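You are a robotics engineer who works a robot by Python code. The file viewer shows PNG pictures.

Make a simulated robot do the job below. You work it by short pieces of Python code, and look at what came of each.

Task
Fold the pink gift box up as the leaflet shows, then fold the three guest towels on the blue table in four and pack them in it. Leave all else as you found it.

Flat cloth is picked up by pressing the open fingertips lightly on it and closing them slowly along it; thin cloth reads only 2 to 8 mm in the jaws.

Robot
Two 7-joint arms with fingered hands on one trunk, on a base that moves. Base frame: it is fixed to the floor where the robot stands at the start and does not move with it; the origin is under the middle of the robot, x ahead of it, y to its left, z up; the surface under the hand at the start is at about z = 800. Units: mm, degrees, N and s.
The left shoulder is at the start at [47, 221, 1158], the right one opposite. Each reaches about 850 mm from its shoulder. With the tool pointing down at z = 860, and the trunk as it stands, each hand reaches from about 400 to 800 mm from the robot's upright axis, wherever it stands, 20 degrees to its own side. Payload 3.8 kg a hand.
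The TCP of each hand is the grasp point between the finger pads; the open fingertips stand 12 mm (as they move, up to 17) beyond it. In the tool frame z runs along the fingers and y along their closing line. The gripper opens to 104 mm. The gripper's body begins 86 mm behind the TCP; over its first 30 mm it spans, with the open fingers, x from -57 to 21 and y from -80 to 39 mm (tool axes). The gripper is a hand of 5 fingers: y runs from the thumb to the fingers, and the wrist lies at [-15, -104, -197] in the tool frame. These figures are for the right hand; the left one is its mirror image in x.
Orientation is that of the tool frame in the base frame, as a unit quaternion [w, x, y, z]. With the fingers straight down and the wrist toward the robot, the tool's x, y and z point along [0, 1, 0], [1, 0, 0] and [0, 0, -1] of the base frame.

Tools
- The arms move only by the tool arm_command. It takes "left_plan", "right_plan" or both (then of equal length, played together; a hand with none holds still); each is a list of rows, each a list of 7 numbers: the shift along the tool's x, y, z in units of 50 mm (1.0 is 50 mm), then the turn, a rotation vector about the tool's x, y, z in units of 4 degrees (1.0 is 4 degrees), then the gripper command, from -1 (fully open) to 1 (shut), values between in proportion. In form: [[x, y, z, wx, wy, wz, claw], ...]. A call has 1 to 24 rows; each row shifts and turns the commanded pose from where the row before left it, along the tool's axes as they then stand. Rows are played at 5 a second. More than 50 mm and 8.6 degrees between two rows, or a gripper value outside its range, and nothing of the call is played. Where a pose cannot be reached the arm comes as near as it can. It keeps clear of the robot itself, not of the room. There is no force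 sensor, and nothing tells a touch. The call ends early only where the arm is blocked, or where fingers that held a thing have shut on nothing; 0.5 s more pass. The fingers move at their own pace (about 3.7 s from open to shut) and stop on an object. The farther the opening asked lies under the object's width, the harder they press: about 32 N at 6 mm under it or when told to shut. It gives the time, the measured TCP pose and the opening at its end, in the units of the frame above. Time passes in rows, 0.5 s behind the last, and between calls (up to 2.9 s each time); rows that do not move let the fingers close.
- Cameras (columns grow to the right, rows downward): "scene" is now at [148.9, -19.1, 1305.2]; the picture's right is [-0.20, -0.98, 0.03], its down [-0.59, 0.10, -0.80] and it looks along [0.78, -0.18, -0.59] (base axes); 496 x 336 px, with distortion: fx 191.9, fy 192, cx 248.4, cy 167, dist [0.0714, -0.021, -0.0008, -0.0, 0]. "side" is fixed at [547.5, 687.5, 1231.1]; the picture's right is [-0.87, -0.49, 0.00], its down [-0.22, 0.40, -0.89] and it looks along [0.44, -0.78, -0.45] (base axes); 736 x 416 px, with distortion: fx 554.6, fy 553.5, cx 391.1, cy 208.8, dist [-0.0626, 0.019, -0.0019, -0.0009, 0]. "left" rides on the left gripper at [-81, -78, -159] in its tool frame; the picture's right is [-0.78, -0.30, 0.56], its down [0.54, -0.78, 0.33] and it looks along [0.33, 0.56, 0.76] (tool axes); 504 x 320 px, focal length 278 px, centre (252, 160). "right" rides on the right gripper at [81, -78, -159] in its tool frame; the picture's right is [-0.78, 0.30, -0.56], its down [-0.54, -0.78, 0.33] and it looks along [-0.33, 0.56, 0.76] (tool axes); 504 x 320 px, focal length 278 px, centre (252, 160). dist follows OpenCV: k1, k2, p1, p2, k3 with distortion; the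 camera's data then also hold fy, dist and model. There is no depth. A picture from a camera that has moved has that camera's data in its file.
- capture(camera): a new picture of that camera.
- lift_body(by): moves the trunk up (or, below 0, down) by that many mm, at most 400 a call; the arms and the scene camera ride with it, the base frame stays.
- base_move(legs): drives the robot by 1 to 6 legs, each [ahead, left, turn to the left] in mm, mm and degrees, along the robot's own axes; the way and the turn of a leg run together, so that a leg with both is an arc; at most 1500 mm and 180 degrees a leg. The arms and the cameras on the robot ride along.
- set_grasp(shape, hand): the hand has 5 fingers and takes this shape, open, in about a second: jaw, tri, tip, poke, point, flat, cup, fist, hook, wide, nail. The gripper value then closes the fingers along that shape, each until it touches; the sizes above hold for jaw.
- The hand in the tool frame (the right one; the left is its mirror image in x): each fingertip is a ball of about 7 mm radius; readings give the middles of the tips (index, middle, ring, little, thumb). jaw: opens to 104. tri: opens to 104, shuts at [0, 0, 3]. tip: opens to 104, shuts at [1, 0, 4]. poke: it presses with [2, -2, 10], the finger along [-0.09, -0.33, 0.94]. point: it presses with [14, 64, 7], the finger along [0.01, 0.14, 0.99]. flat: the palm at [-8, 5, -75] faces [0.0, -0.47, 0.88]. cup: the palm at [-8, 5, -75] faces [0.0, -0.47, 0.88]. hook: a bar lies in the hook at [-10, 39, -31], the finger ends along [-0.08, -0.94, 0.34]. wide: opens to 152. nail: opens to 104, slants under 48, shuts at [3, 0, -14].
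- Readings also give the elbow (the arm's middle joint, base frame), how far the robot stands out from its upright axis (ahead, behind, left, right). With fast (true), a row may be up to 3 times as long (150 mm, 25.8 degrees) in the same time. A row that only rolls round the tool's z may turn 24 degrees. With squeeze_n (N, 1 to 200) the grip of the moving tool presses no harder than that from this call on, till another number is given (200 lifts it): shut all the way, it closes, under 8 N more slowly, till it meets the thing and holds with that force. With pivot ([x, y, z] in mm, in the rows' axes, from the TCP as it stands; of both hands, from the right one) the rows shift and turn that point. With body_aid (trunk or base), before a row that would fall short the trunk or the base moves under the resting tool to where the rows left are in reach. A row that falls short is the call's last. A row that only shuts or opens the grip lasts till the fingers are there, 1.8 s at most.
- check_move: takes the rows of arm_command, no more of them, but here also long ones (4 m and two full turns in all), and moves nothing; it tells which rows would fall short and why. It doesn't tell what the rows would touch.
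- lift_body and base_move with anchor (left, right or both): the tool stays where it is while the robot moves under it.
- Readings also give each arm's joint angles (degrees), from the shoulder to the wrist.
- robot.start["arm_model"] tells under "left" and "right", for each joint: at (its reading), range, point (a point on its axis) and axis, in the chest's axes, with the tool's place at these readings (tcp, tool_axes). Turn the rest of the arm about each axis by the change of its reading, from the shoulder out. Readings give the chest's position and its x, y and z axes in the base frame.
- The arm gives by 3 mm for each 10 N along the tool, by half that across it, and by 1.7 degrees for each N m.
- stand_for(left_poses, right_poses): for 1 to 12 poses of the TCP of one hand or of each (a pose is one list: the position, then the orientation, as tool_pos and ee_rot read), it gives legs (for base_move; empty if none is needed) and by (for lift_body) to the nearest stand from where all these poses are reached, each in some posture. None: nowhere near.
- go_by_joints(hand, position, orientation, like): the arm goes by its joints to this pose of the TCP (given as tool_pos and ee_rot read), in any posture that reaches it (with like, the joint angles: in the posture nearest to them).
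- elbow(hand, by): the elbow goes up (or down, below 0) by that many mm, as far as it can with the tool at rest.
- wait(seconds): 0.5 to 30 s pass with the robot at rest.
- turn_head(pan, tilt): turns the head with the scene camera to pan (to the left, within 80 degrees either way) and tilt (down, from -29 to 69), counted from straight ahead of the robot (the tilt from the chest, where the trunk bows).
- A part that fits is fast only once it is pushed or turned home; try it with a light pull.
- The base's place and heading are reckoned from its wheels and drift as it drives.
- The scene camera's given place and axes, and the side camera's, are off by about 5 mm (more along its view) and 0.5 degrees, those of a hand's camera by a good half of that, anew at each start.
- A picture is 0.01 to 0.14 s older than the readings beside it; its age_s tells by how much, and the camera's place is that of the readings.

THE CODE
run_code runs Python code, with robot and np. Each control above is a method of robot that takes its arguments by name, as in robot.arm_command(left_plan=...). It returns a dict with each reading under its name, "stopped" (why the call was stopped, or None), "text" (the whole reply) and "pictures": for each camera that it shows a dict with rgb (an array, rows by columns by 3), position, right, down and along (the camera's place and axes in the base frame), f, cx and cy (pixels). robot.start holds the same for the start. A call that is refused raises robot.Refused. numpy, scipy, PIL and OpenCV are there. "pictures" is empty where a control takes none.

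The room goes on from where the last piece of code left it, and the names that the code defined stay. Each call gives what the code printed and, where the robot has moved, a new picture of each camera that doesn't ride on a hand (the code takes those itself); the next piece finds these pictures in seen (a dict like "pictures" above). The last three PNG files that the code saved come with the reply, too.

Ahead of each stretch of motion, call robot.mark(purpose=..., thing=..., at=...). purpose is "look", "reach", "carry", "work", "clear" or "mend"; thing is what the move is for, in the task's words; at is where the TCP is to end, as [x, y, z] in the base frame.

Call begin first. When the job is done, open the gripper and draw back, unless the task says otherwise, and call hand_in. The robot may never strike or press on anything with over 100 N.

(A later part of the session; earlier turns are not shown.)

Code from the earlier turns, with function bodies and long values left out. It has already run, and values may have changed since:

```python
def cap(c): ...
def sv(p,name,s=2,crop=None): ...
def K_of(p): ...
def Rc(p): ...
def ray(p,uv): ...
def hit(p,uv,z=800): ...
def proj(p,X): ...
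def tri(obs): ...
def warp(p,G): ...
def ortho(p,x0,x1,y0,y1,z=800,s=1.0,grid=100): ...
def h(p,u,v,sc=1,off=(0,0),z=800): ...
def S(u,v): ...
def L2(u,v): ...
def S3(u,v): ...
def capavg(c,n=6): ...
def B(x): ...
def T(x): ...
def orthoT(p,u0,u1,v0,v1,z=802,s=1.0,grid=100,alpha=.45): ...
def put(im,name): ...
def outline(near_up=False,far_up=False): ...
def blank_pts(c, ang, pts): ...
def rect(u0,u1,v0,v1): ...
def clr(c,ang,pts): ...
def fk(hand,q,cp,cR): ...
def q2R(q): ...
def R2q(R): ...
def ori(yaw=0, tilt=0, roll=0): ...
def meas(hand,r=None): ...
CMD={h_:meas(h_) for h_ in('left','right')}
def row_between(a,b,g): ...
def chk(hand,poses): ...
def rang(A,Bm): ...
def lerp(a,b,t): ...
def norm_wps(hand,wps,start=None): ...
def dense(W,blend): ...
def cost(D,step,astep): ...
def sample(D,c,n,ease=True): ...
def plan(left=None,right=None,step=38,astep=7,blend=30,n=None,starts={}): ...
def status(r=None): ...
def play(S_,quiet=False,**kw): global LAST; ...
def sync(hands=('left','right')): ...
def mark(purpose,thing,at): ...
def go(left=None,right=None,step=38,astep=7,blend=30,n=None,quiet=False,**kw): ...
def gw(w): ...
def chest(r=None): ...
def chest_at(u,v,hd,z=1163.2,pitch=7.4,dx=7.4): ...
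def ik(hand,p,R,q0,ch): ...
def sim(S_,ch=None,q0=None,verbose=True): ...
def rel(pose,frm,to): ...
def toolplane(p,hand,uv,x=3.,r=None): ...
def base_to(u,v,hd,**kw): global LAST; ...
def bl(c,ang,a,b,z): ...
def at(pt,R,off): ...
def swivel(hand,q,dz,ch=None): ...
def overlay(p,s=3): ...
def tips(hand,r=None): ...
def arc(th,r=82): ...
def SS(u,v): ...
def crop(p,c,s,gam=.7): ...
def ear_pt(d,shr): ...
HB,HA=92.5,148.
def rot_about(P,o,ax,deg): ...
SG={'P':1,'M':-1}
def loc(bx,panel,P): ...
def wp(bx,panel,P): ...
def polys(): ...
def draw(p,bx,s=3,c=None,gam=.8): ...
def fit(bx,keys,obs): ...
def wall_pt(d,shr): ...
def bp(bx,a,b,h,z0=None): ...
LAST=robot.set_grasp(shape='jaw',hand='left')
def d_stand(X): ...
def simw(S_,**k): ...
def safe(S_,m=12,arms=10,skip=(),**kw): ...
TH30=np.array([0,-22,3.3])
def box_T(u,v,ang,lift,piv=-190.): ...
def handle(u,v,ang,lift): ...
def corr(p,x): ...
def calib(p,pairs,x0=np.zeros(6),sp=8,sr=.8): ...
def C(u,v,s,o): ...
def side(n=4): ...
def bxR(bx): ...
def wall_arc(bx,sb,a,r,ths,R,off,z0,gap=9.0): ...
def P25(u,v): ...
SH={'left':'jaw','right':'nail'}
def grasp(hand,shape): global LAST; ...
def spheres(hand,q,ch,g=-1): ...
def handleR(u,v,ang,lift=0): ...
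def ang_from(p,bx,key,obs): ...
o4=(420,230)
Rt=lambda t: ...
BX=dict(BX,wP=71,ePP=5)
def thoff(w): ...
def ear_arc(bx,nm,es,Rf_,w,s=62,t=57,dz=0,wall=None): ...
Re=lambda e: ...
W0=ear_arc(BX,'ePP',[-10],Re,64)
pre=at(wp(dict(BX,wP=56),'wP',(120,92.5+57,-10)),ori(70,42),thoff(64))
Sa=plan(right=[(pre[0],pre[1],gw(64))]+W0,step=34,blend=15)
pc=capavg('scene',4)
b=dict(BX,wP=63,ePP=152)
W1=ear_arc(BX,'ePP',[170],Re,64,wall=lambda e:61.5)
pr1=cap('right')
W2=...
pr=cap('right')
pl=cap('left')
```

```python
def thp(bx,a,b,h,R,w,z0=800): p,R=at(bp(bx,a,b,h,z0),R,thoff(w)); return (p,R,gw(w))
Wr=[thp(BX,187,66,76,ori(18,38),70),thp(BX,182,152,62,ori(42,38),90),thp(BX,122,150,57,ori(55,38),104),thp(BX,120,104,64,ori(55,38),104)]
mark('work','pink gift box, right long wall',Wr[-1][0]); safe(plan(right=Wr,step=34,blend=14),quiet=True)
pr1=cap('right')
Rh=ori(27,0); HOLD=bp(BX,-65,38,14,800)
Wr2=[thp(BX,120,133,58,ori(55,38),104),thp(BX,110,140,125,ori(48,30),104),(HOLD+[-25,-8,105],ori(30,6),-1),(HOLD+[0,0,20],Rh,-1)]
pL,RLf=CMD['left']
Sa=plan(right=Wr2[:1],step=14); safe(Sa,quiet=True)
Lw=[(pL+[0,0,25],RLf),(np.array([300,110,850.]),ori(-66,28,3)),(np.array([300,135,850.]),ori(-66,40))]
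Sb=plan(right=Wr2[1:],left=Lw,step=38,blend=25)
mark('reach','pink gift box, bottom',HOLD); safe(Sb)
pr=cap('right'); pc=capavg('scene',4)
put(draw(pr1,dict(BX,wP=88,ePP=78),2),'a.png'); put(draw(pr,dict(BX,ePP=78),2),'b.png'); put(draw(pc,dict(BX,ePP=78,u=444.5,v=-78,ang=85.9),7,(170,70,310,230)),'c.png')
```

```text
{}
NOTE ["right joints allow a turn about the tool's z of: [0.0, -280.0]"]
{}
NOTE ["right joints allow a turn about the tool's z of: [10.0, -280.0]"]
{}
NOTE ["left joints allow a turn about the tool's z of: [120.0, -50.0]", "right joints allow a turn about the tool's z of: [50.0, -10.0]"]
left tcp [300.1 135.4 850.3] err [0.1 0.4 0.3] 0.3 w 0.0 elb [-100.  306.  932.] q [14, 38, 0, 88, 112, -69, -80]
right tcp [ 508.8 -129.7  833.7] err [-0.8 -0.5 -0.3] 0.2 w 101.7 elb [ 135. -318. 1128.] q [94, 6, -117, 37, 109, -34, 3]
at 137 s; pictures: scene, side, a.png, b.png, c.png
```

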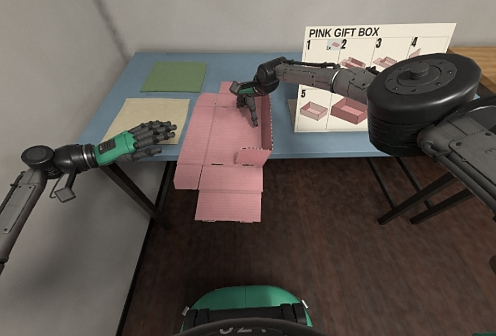

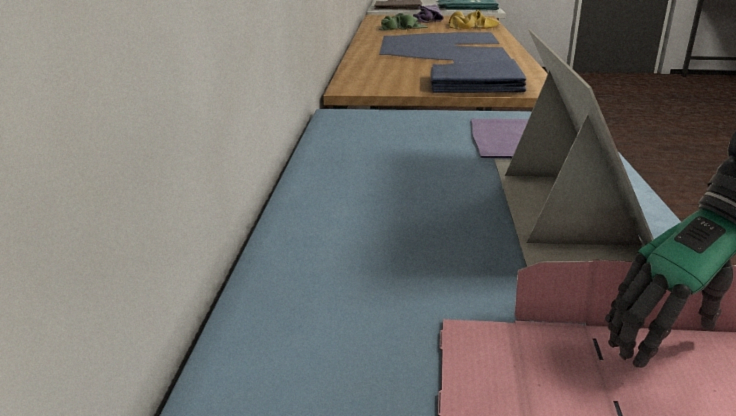

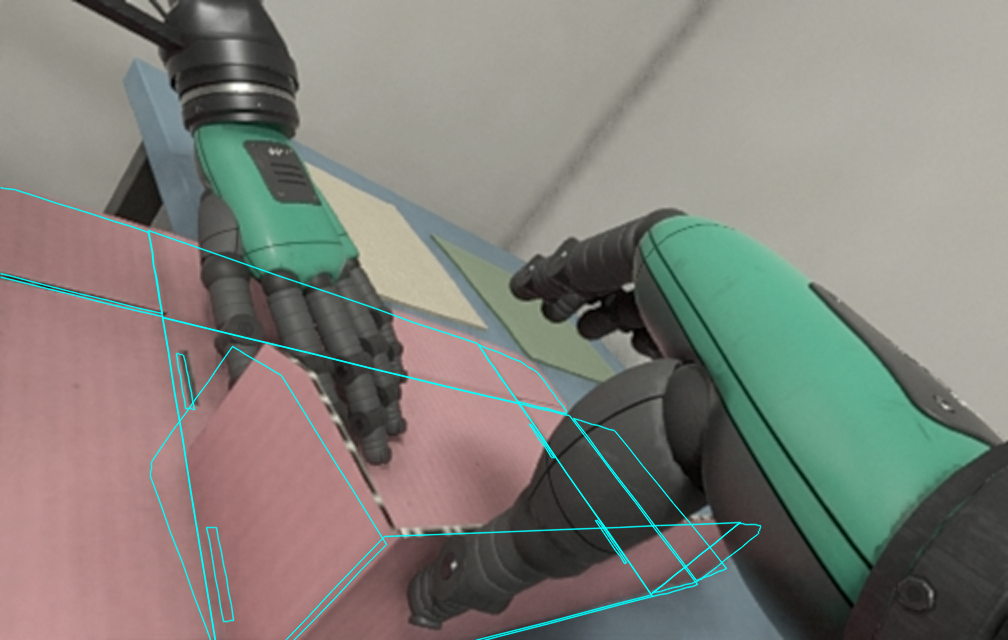

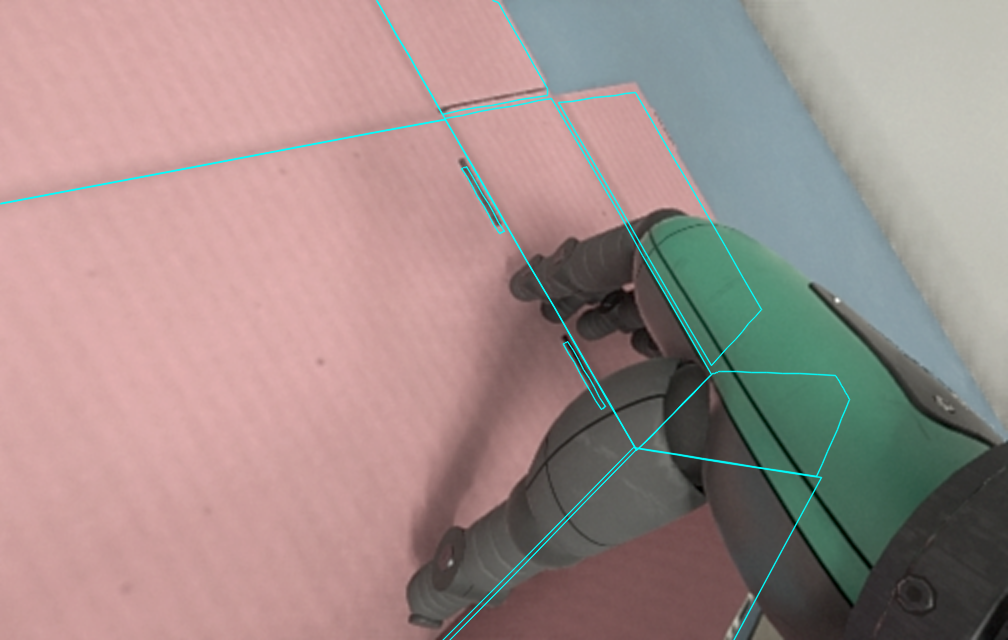

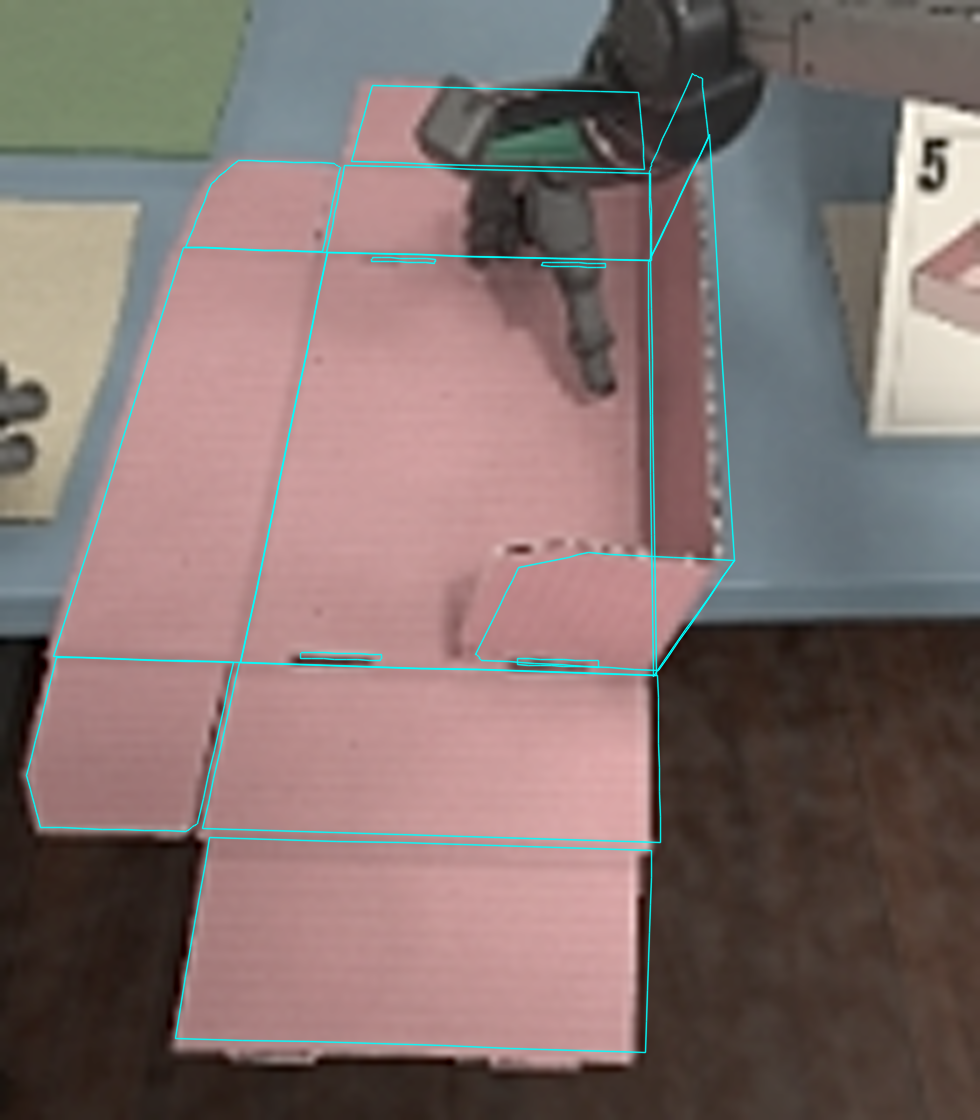

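```python
b1=fit(dict(BX,wP=88,ePP=80),['wP','ePP'],[(pr1,'ePP',(234.5,158,-1.5),C(265,345,2,(0,0))),(pr1,'ePP',(210,170,-1.5),C(312,370,2,(0,0))),(pr1,'wP',(148,175,-1.5),C(397,531,2,(0,0)))])
ps=side()
o7=(170,70)
b3=fit(dict(BX,ePP=78,u=444.5,v=-78,ang=85.9),['u','v','ang','wP','ePP'],[(pc,'iP',(321,-86),C(172,1048,7,o7)),(pc,'iP',(321,86),C(634,1063,7,o7)),(pc,'b',(142.7,-66.5),C(293,658,7,o7)),(pc,'iM',(-321,-86),C(362,80,7,o7)),(pc,'wP',(148,175),C(720,556,7,o7)),(pc,'ePP',(234.5,158),C(497,549,7,o7)),(pc,'ePP',(232,97),C(462,655,7,o7)),(pc,'eMP',(210,-170),C(24,773,7,o7))])
put(draw(ps,BX,4,(420,230,736,416)),'a.png')
def thL(bx,a,b,h,R,w): return thp(bx,a,b,h,R,w,803)
RL=ori(-68,42)
Wl=[thL(BX,143,-200,-12,RL,30),thL(BX,143,-161,-12,RL,30)]
aa={0:143,15:143,30:135,45:95,60:45,75:10,90:0,105:0,120:0,133:0}
RLt=lambda t: ori(np.interp(t,[0,60],[-68,-74]),np.interp(t,[0,90,135],[42,44,39]))
Warc=[tuple(wall_arc(BX,-1,a_,68,[t],RLt,TH30,803)[0])+(gw(30),) for t,a_ in aa.items()]
SH['left']='jaw'
S_=plan(left=Wl+Warc,right=[(HOLD+[0,0,-10],Rh,-1)]*2,step=25,blend=8)
S_['right']=[(HOLD+[0,0,-10],Rh,-1)]*len(S_['left'])
q=sim(S_); SH['left']='flat'
print([w[0].round() for w in Wl+Warc])
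```

```text
{'wP': 89.6, 'ePP': 88.2} res px [4.  5.7 7.4]
{'u': 442.9, 'v': -74.6, 'ang': 86.1, 'wP': 74.0, 'ePP': 84.6} res px [0.9 1.2 0.1 1.  0.7 0.9 1.3 1.2]
19 rows {'left ik': (0, 18, ''), 'left stand': (207, 18, 'fing'), 'left table': (47, 6, 'wrist'), 'left wall': (68, 0, 'barrel'), 'right ik': (0, 18, ''), 'right stand': (88, 18, 'wrist'), 'right table': (69, 18, 'knuck'), 'right wall': (463, 18, 'fing'), 'arms': (45, 18, 'fing/knuck')}
   left [ 59.  12. -23.  40. 101. -69. -87.] elbow [  88.  173. 1001.]
   right [  89.    3. -116.   31.  110.  -33.   -1.] elbow [ 131. -303. 1104.]
[array([330., 113., 808.]), array([326.,  74., 808.]), array([326.,  74., 813.]), array([325.,  74., 831.]), array([333.,  69., 848.]), array([371.,  56., 864.]), array([419.,  39., 876.]), array([453.,  21., 885.]), array([461.,   3., 890.]), array([460., -16., 890.]), array([458., -33., 885.]), array([457., -47., 877.])]
at 137 s; pictures: a.png
```

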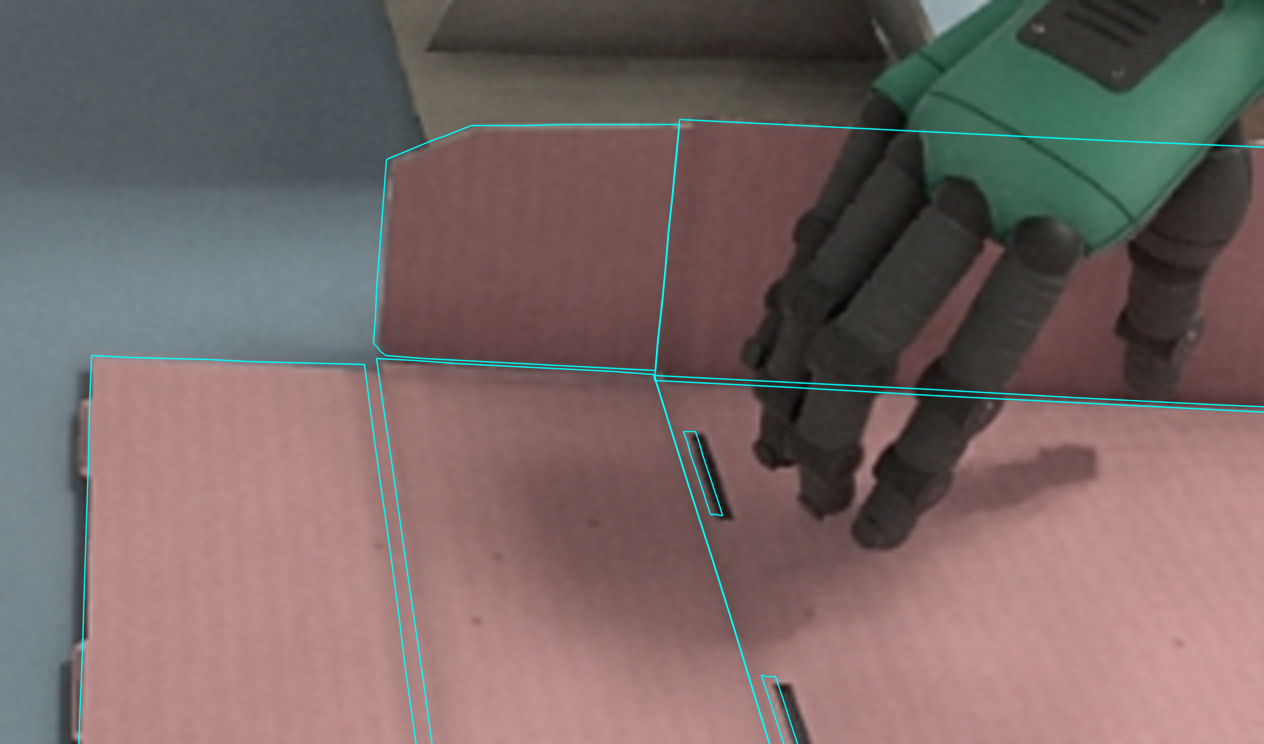

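```python
BX=dict(BX,u=446.8,v=-83.5,ang=84.9,wP=73,ePP=86)
Wl=[thL(BX,145,-200,-12,RL,30),thL(BX,145,-161,-12,RL,30)]
mark('reach','pink gift box, left long wall',Wl[0][0])
grasp('left','jaw')
safe(plan(left=Wl[:1],right=[(HOLD+[0,0,-10],Rh,-1)],n=8))
pl=cap('left'); print(tips('left'),tips('right'))
put(draw(pl,BX,3),'a.png')
Warc=[tuple(wall_arc(BX,-1,a_,68,[t],RLt,TH30,803)[0])+(gw(30),) for t,a_ in aa.items()]
print(chk('left',Wl[1:]+Warc))
```

```text
{}
NOTE ["left joints allow a turn about the tool's z of: [100.0, -50.0]", "right joints allow a turn about the tool's z of: [0.0, 0.0]"]
left tcp [324.9 115.2 809.7] err [-0.8  0.2  1.6] 0.3 w 31.1 elb [-62. 277. 923.] q [22, 32, -6, 74, 111, -72, -88]
right tcp [ 511.4 -128.1  814.1] err [ 1.8  1.1 10.1] 1.9 w 100.9 elb [ 133. -309. 1109.] q [90, 4, -116, 33, 108, -32, 1]
[[326.2  96.  821. ]
 [342.2 101.  821.9]
 [356.3 109.2 825.2]
 [369.1 121.5 835.6]
 [318.9 128.6 793. ]] [[ 560.2  -96.6  812.4]
 [ 567.5 -112.2  812.1]
 [ 576.5 -126.6  816.4]
 [ 578.  -142.2  834.4]
 [ 458.7 -155.5  809.4]]
every row is in reach
left fingertips at the last pose, as now bent (base frame): [[433.0, 152.0, 888.0], [446.0, 164.0, 888.0], [457.0, 176.0, 892.0], [464.0, 191.0, 903.0], [414.0, 181.0, 861.0]]
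at 141 s; pictures: scene, side, a.png
```

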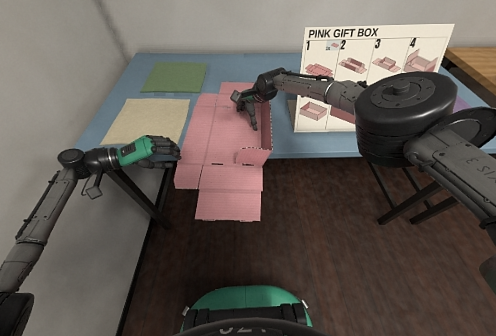

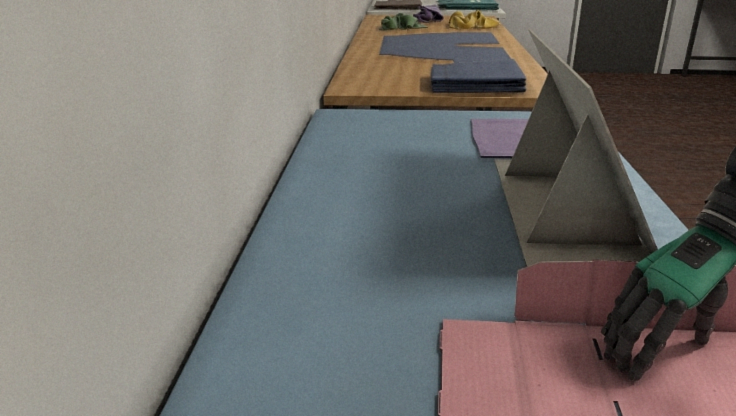

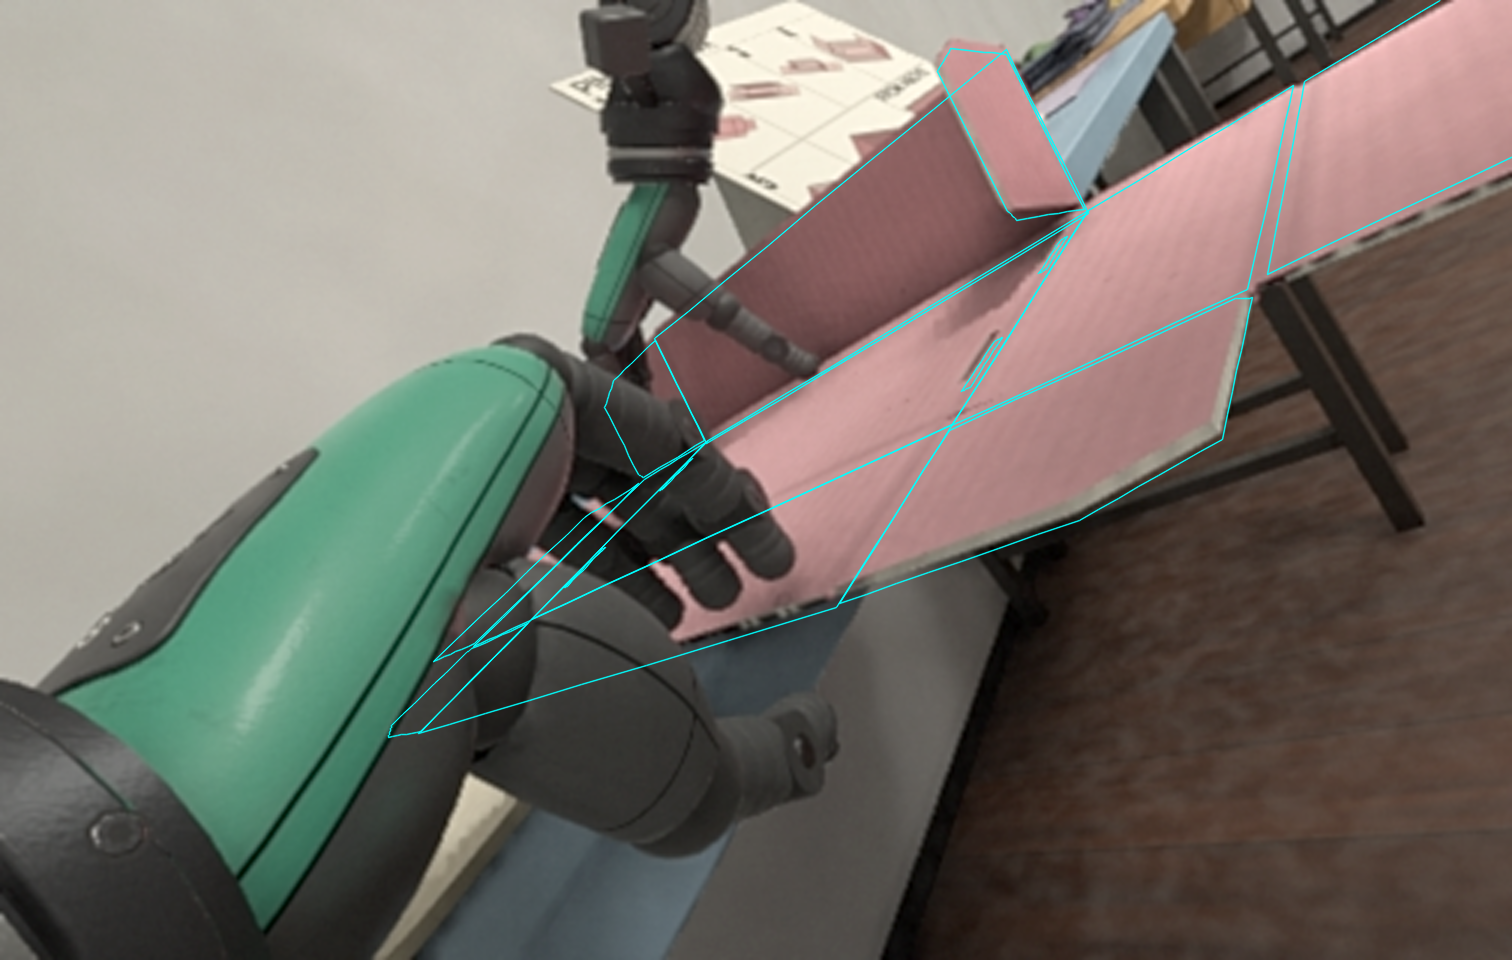

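```python
aa={0:145,15:145,30:135,45:95,60:45,75:10,90:0,105:0,120:0,130:0}
Warc=[tuple(wall_arc(BX,-1,a_,67,[t],RLt,TH30,805.5)[0])+(gw(30),) for t,a_ in aa.items()]
mark('work','pink gift box, left long wall',Warc[-1][0])
safe(plan(left=Wl[1:]+Warc,step=22,blend=7))
pl=cap('left'); pr=cap('right'); ps=side(); print(tips('left')[4], LAST['left_fingertips'][4])
b=dict(BX,wM=128)
put(draw(pl,b,2),'a.png'); put(draw(pr,b,3),'b.png'); put(draw(ps,b,4,(420,230,736,416)),'c.png')
```

```text
{}
NOTE ["left joints allow a turn about the tool's z of: [10.0, -190.0]"]
left tcp [456.6 -38.7 882.8] err [0.7 3.  2.1] 0.3 w 28.5 elb [  87.  174. 1001.] q [59, 12, -21, 40, 99, -70, -86]
right tcp [ 514.  -129.1  813.6] err [4.4 0.1 9.6] 1.7 w 95.9 elb [ 132. -307. 1108.] q [90, 3, -115, 32, 108, -32, 0]
[455.1 -26.  869.3] [2.0, -18.3, 2.4]
at 145 s; pictures: scene, side, a.png, b.png, c.png
```

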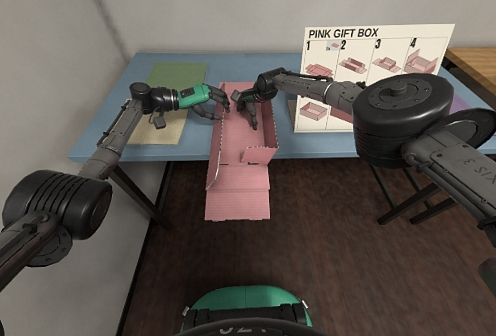

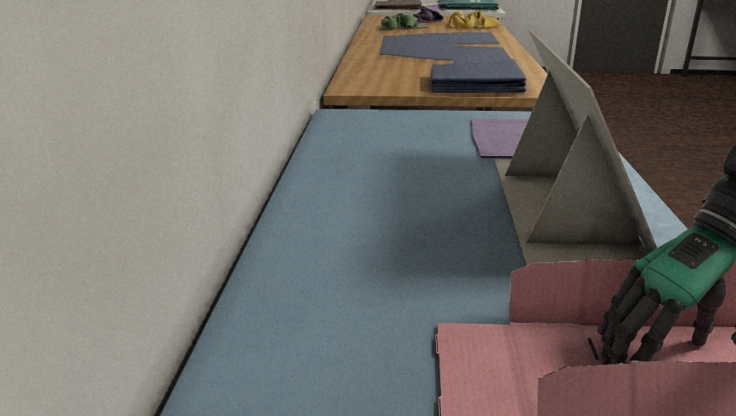

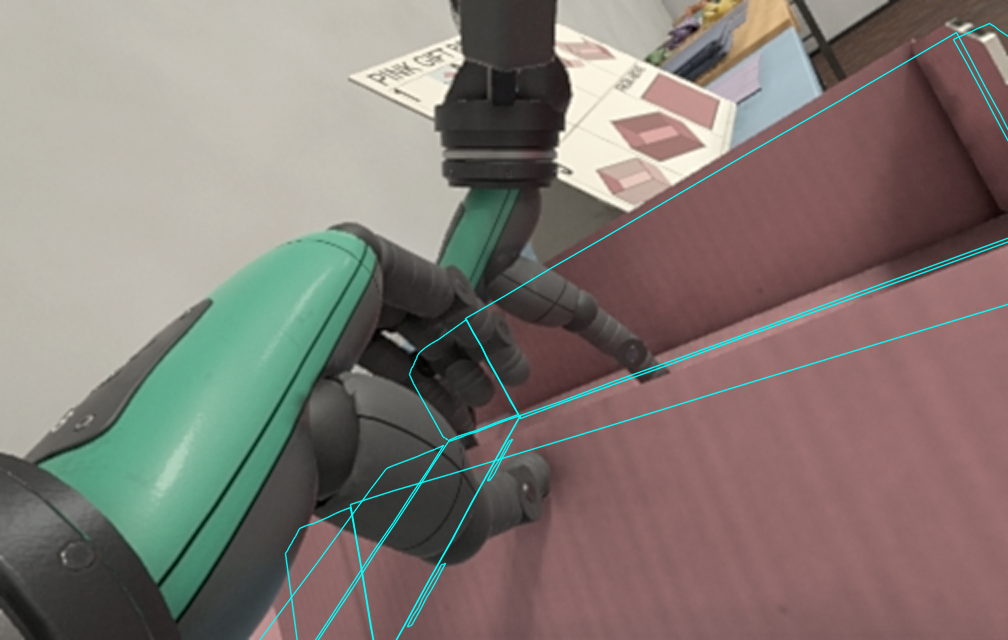

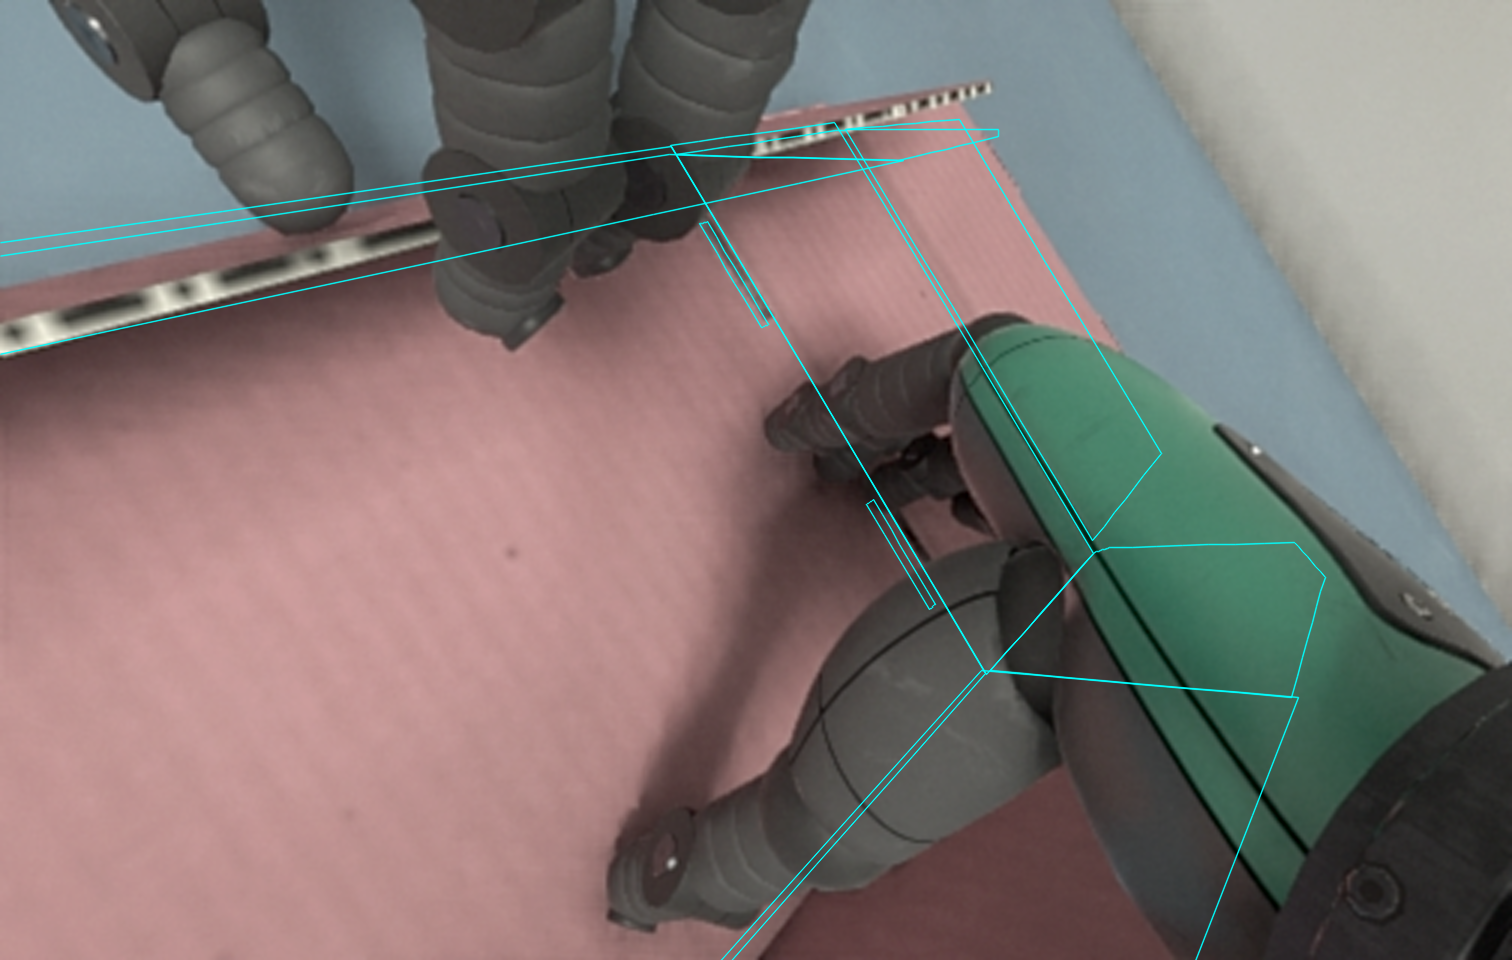

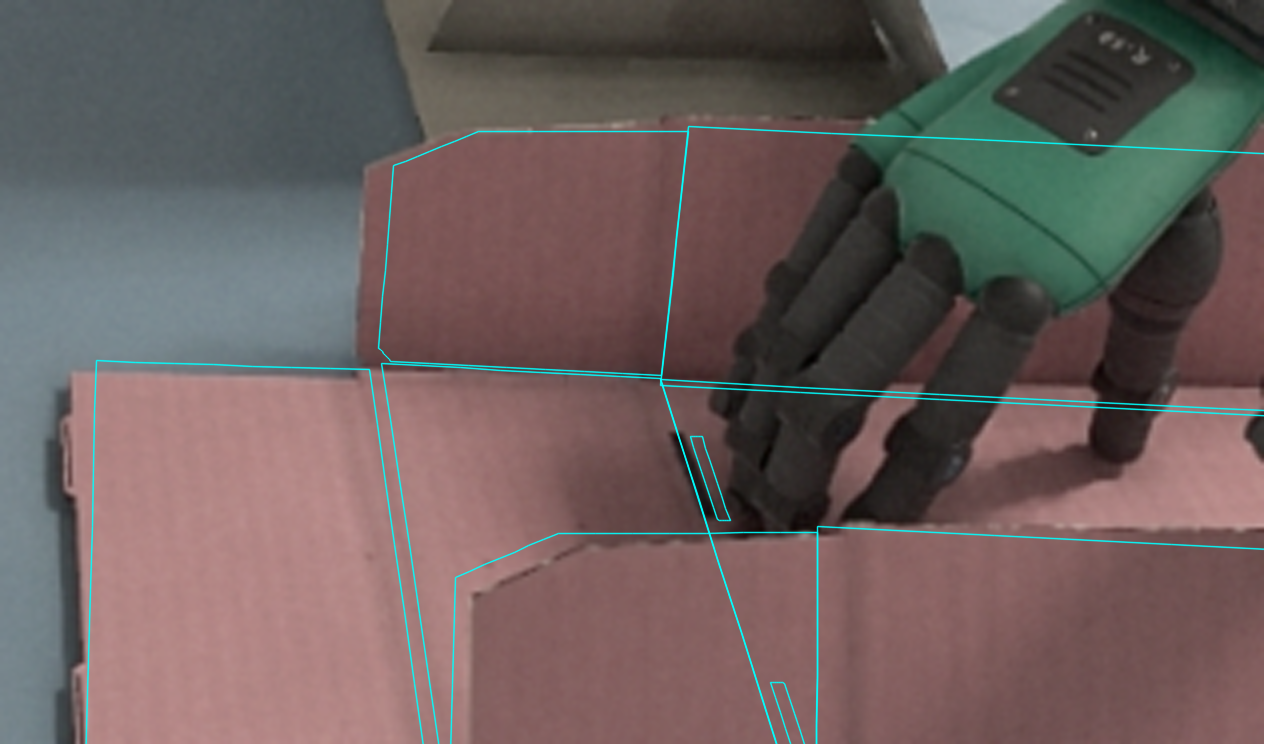

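```python
pc=capavg('scene',4)
obsS=[(ps,'b',(-142.7,66.5),C(675,432,4,o4)),(ps,'iM',(-321,86),C(73,373,4,o4)),(ps,'wP',(-148,175),C(662,117,4,o4)),(ps,'ePM',(-234.5,158),C(366,169,4,o4)),(ps,'wM',(-148,-175),C(848,524,4,o4)),(ps,'eMM',(-210,-170),C(588,545,4,o4)),(ps,'eMM',(-234.5,-158),C(472,594,4,o4))]
obsL=[(pl,'wP',(148,175),C(915,38,2,(0,0))),(pl,'b',(148,92.5),C(1003,210,2,(0,0)))]
b=fit(dict(BX,wM=125,ang=89),['u','v','ang','wP','wM','eMM'],obsS+obsL)
put(draw(pl,b,2),'a.png'); put(draw(pr,b,2),'b.png'); put(draw(pc,dict(b,u=b['u']-4,v=b['v']+9,ang=b['ang']+1.1),7,(170,70,310,230)),'c.png')
```

```text
{'u': 447.6, 'v': -98.6, 'ang': 88.9, 'wP': 75.7, 'wM': 115.0, 'eMM': 0.3} res px [2.3 0.6 1.7 0.5 0.7 1.  1.5 0.3 3.9]
at 147 s; pictures: a.png, b.png, c.png
```

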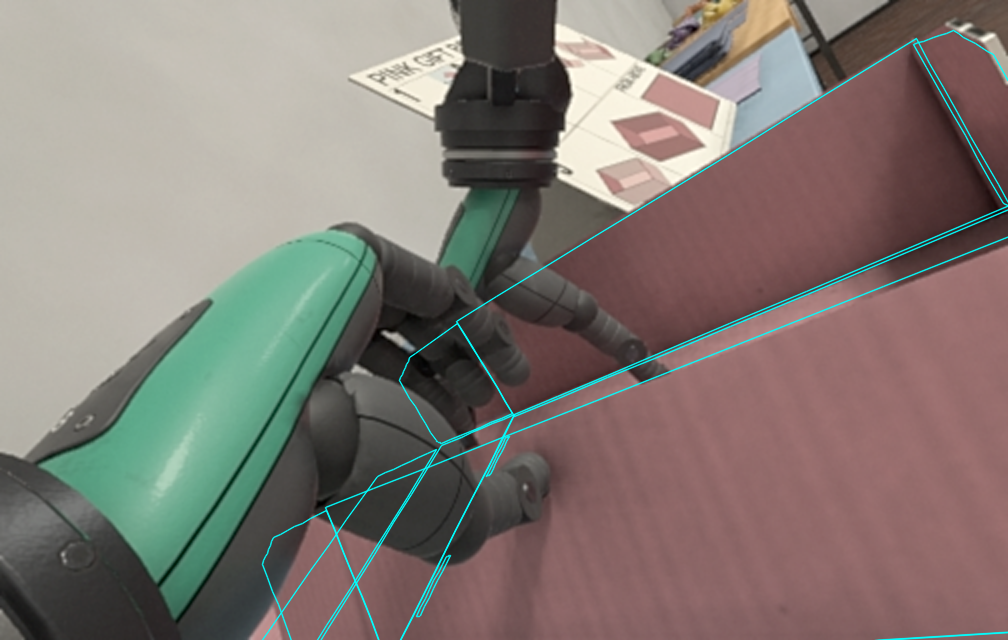

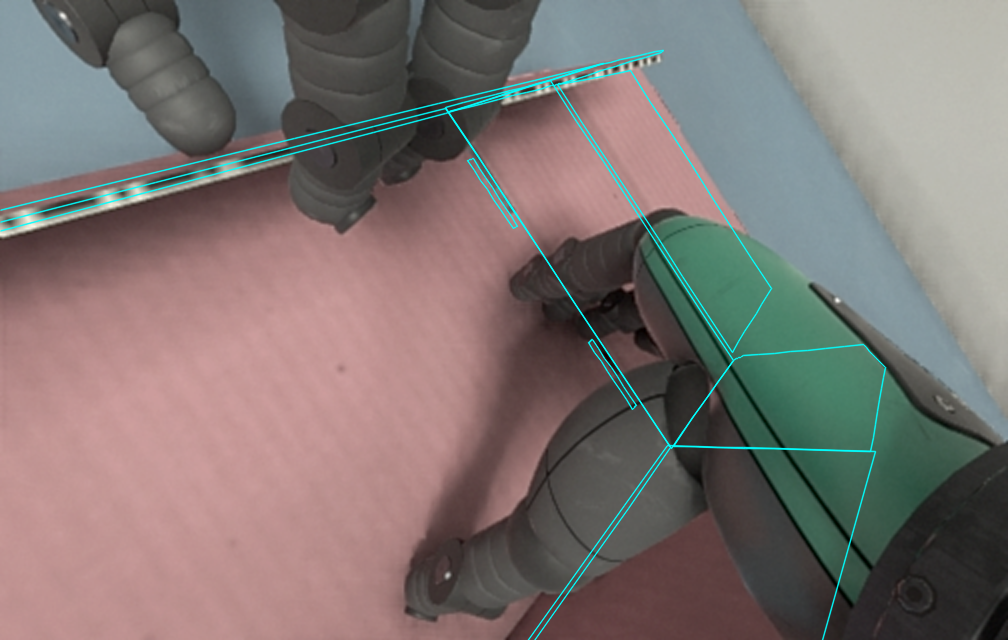

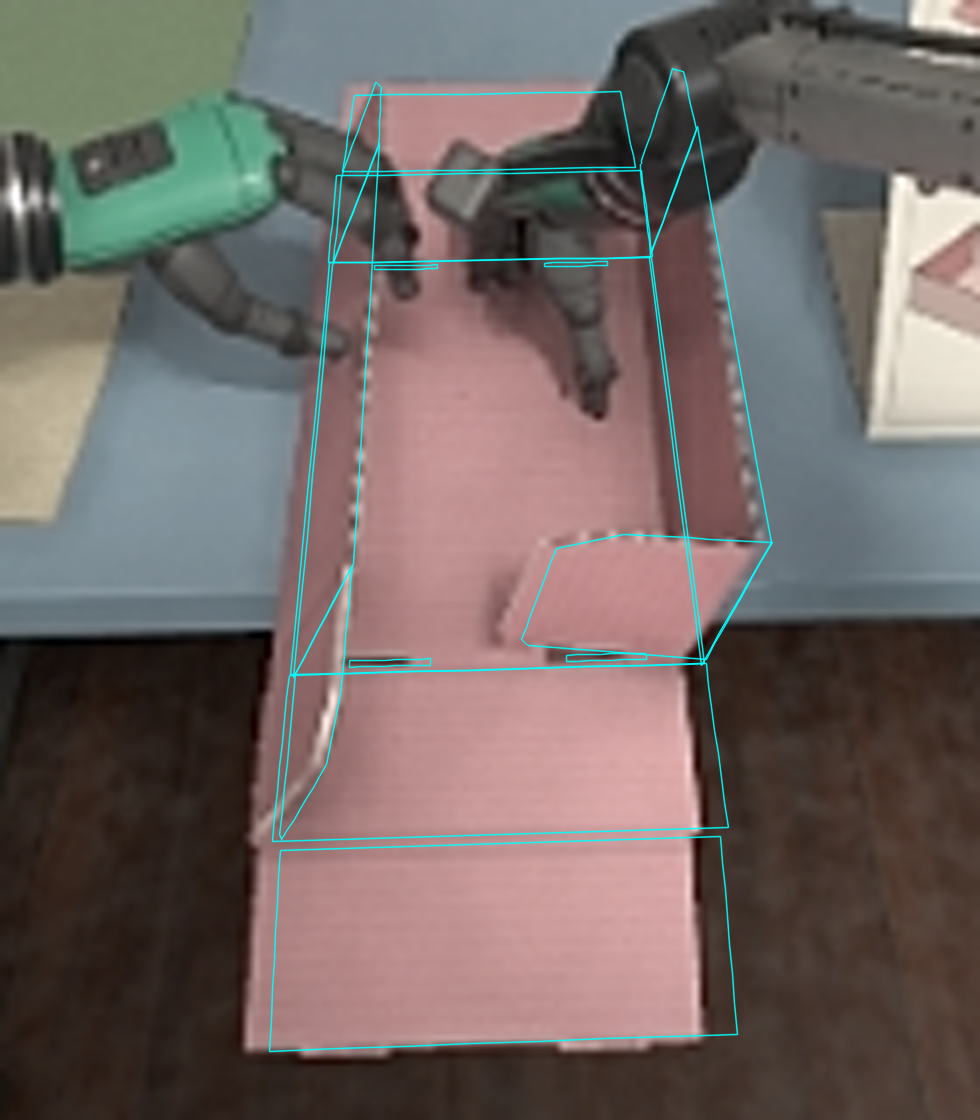

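```python
BX=dict(BX,u=448.5,v=-95.5,ang=88.2,wM=118)
RLt2=lambda t: ori(-74,np.interp(t,[90,140],[44,38]))
Warc=[tuple(wall_arc(BX,-1,-5,67,[t],RLt2,TH30,805.5)[0])+(gw(30),) for t in (130,141)]
mark('work','pink gift box, left long wall',Warc[-1][0])
safe(plan(left=Warc,step=9,blend=5))
pl=cap('left'); pr=cap('right'); ps=side(); print(tips('left')[4], LAST['left_fingertips'][4])
b=dict(BX,wM=135)
put(draw(pl,b,2),'a.png'); put(draw(pr,b,2),'b.png'); put(draw(ps,b,4,(420,230,736,416)),'c.png')
```

```text
{'arms': 32}
NOTE ["left joints allow a turn about the tool's z of: [10.0, -180.0]"]
left tcp [459.8 -60.4 876.1] err [0.6 3.9 3.8] 0.5 w 32.2 elb [  93.  161. 1005.] q [60, 9, -22, 38, 97, -68, -86]
right tcp [ 511.8 -129.8  813.6] err [ 2.2 -0.6  9.6] 1.0 w 91.7 elb [ 132. -307. 1108.] q [90, 3, -115, 32, 108, -33, 0]
[454.6 -43.3 859.2] [-0.3, -24.5, 2.4]
at 148 s; pictures: scene, side, a.png, b.png, c.png
```

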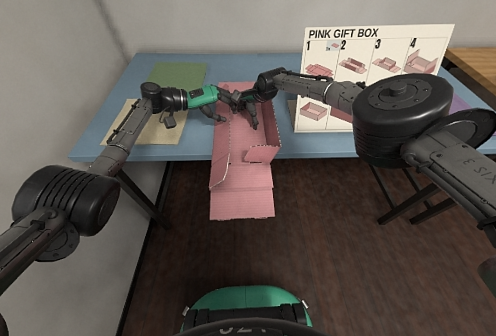

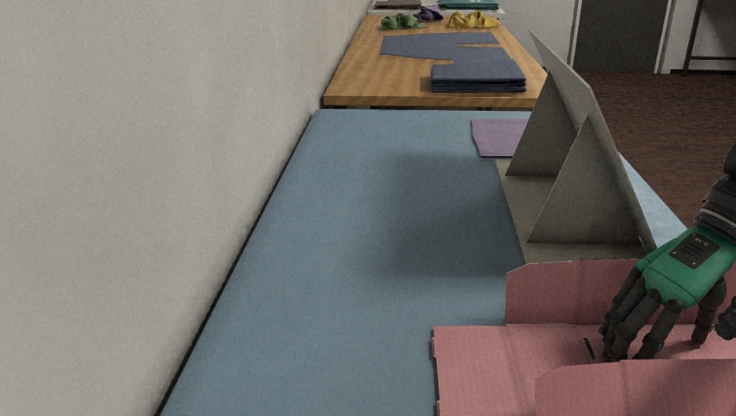

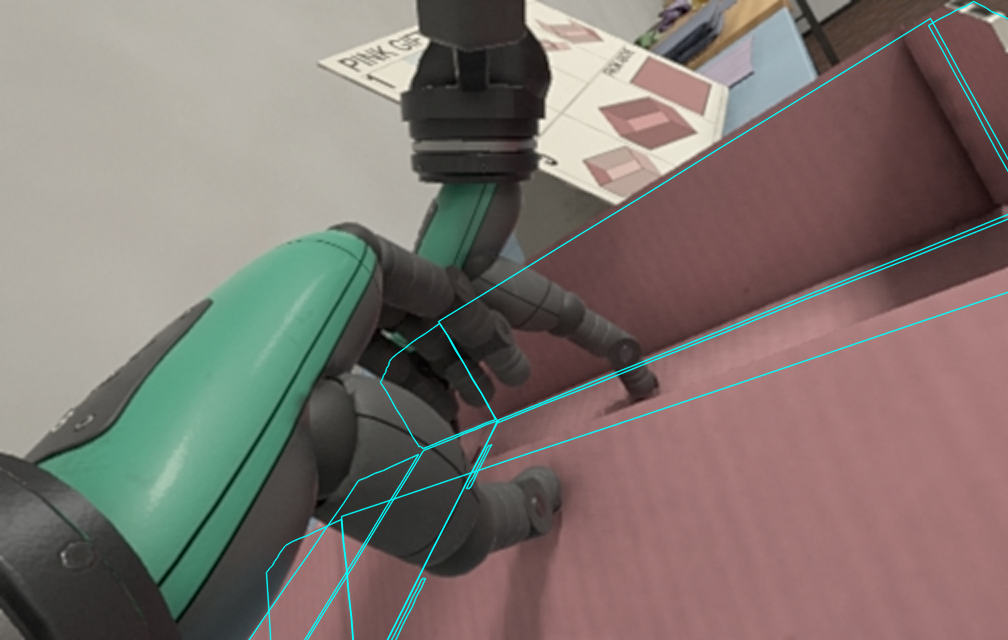

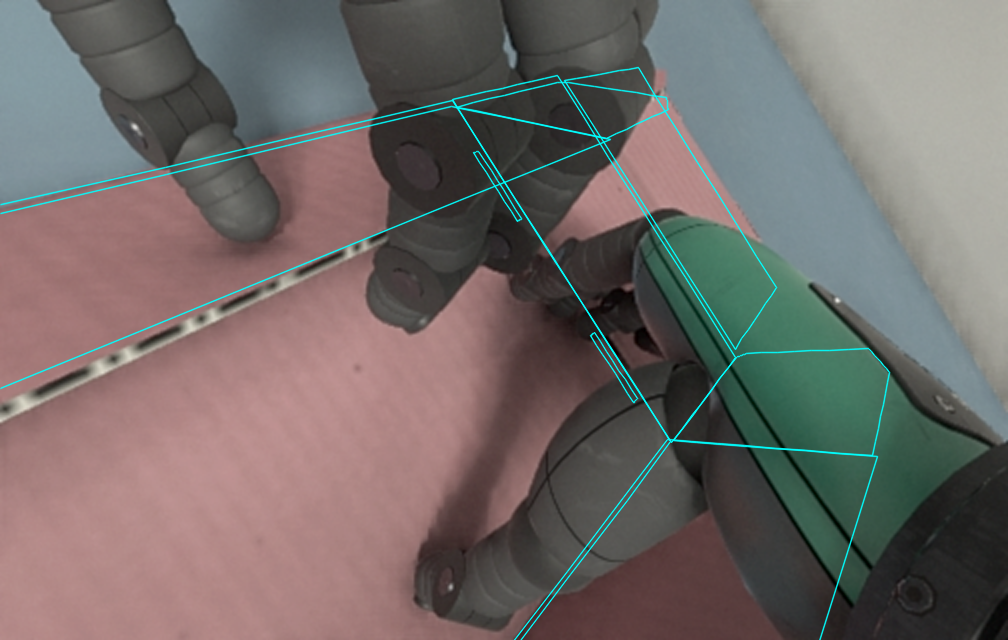

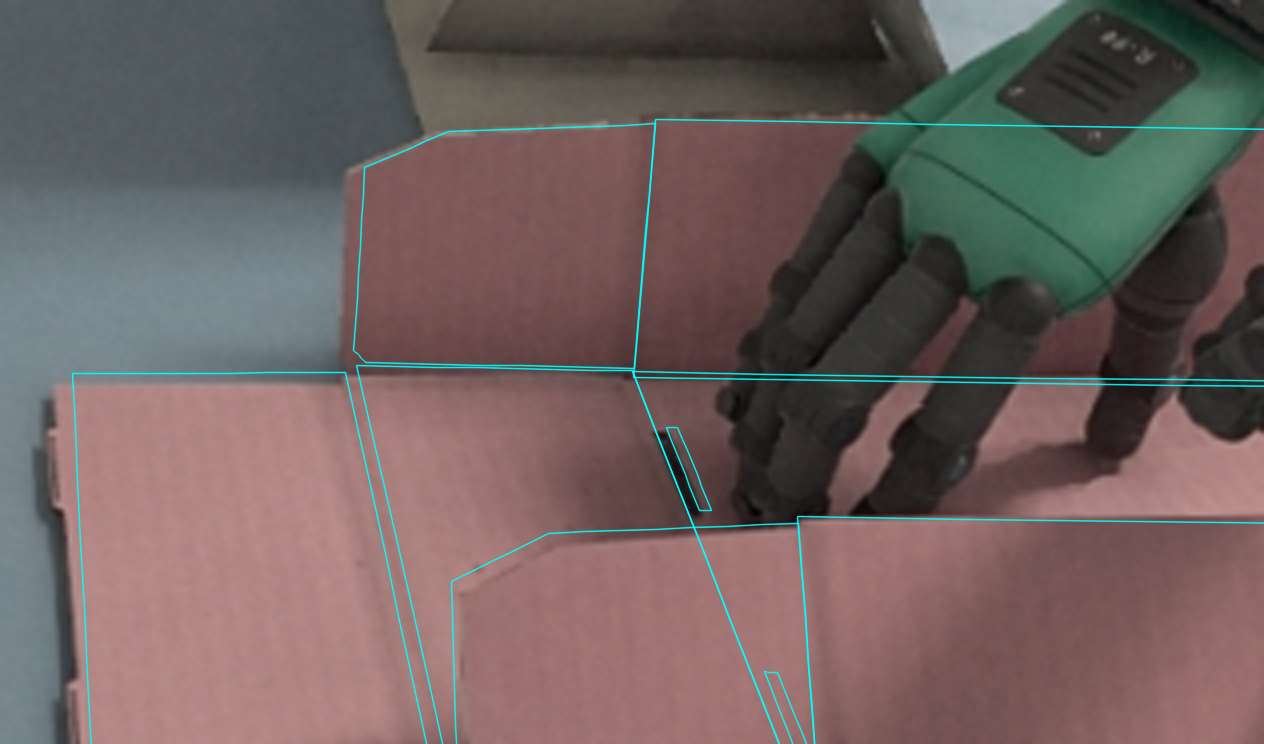

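```python
BX=dict(BX,u=449.5,v=-97.5,ang=89.5,wM=73)
Warc=[tuple(wall_arc(BX,-1,-5,66,[t],RLt2,TH30,805.5)[0])+(gw(30),) for t in (125,105,85)]
w70=wall_arc(BX,-1,-5,62,[66],ori(-72,42),thoff(50),805.5)[0]
ReL=lambda e: ori(-np.interp(e,[0,40,135,175],[68,55,5,-10]),38)
pre=at(wp(dict(BX,wM=56),'wM',(60,-92.5-57,-10))+[0,0,3],ori(-70,42),thoff(64))
W0=ear_arc(BX,'eMP',[-12],ReL,64,dz=3,wall=lambda e:68)
mark('reach','pink gift box, near left ear',W0[0][0])
safe(plan(left=Warc+[(w70[0],w70[1],gw(50))],step=24,blend=8),quiet=True)
safe(plan(left=[(pre[0],pre[1],gw(64))]+W0,step=38,blend=20))
pl=cap('left'); pr=cap('right'); ps=side(); pc=capavg('scene',4)
put(draw(pl,BX,3),'a.png'); put(draw(pr,BX,2),'b.png'); put(draw(ps,BX,4,(420,230,736,416)),'c.png')
```

```text
{'arms': 39}
NOTE ["left joints allow a turn about the tool's z of: [0.0, -190.0]"]
{}
NOTE ["left joints allow a turn about the tool's z of: [150.0, -150.0]"]
left tcp [253.8  10.  877.4] err [-1.  -0.7  1. ] 0.2 w 62.1 elb [-118.  301.  924.] q [9, 38, -10, 110, 100, -54, -63]
right tcp [ 513.6 -129.2  814.3] err [ 4.   0.  10.3] 1.6 w 93.1 elb [ 133. -308. 1108.] q [90, 4, -115, 32, 108, -32, 0]
at 154 s; pictures: scene, side, a.png, b.png, c.png
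```

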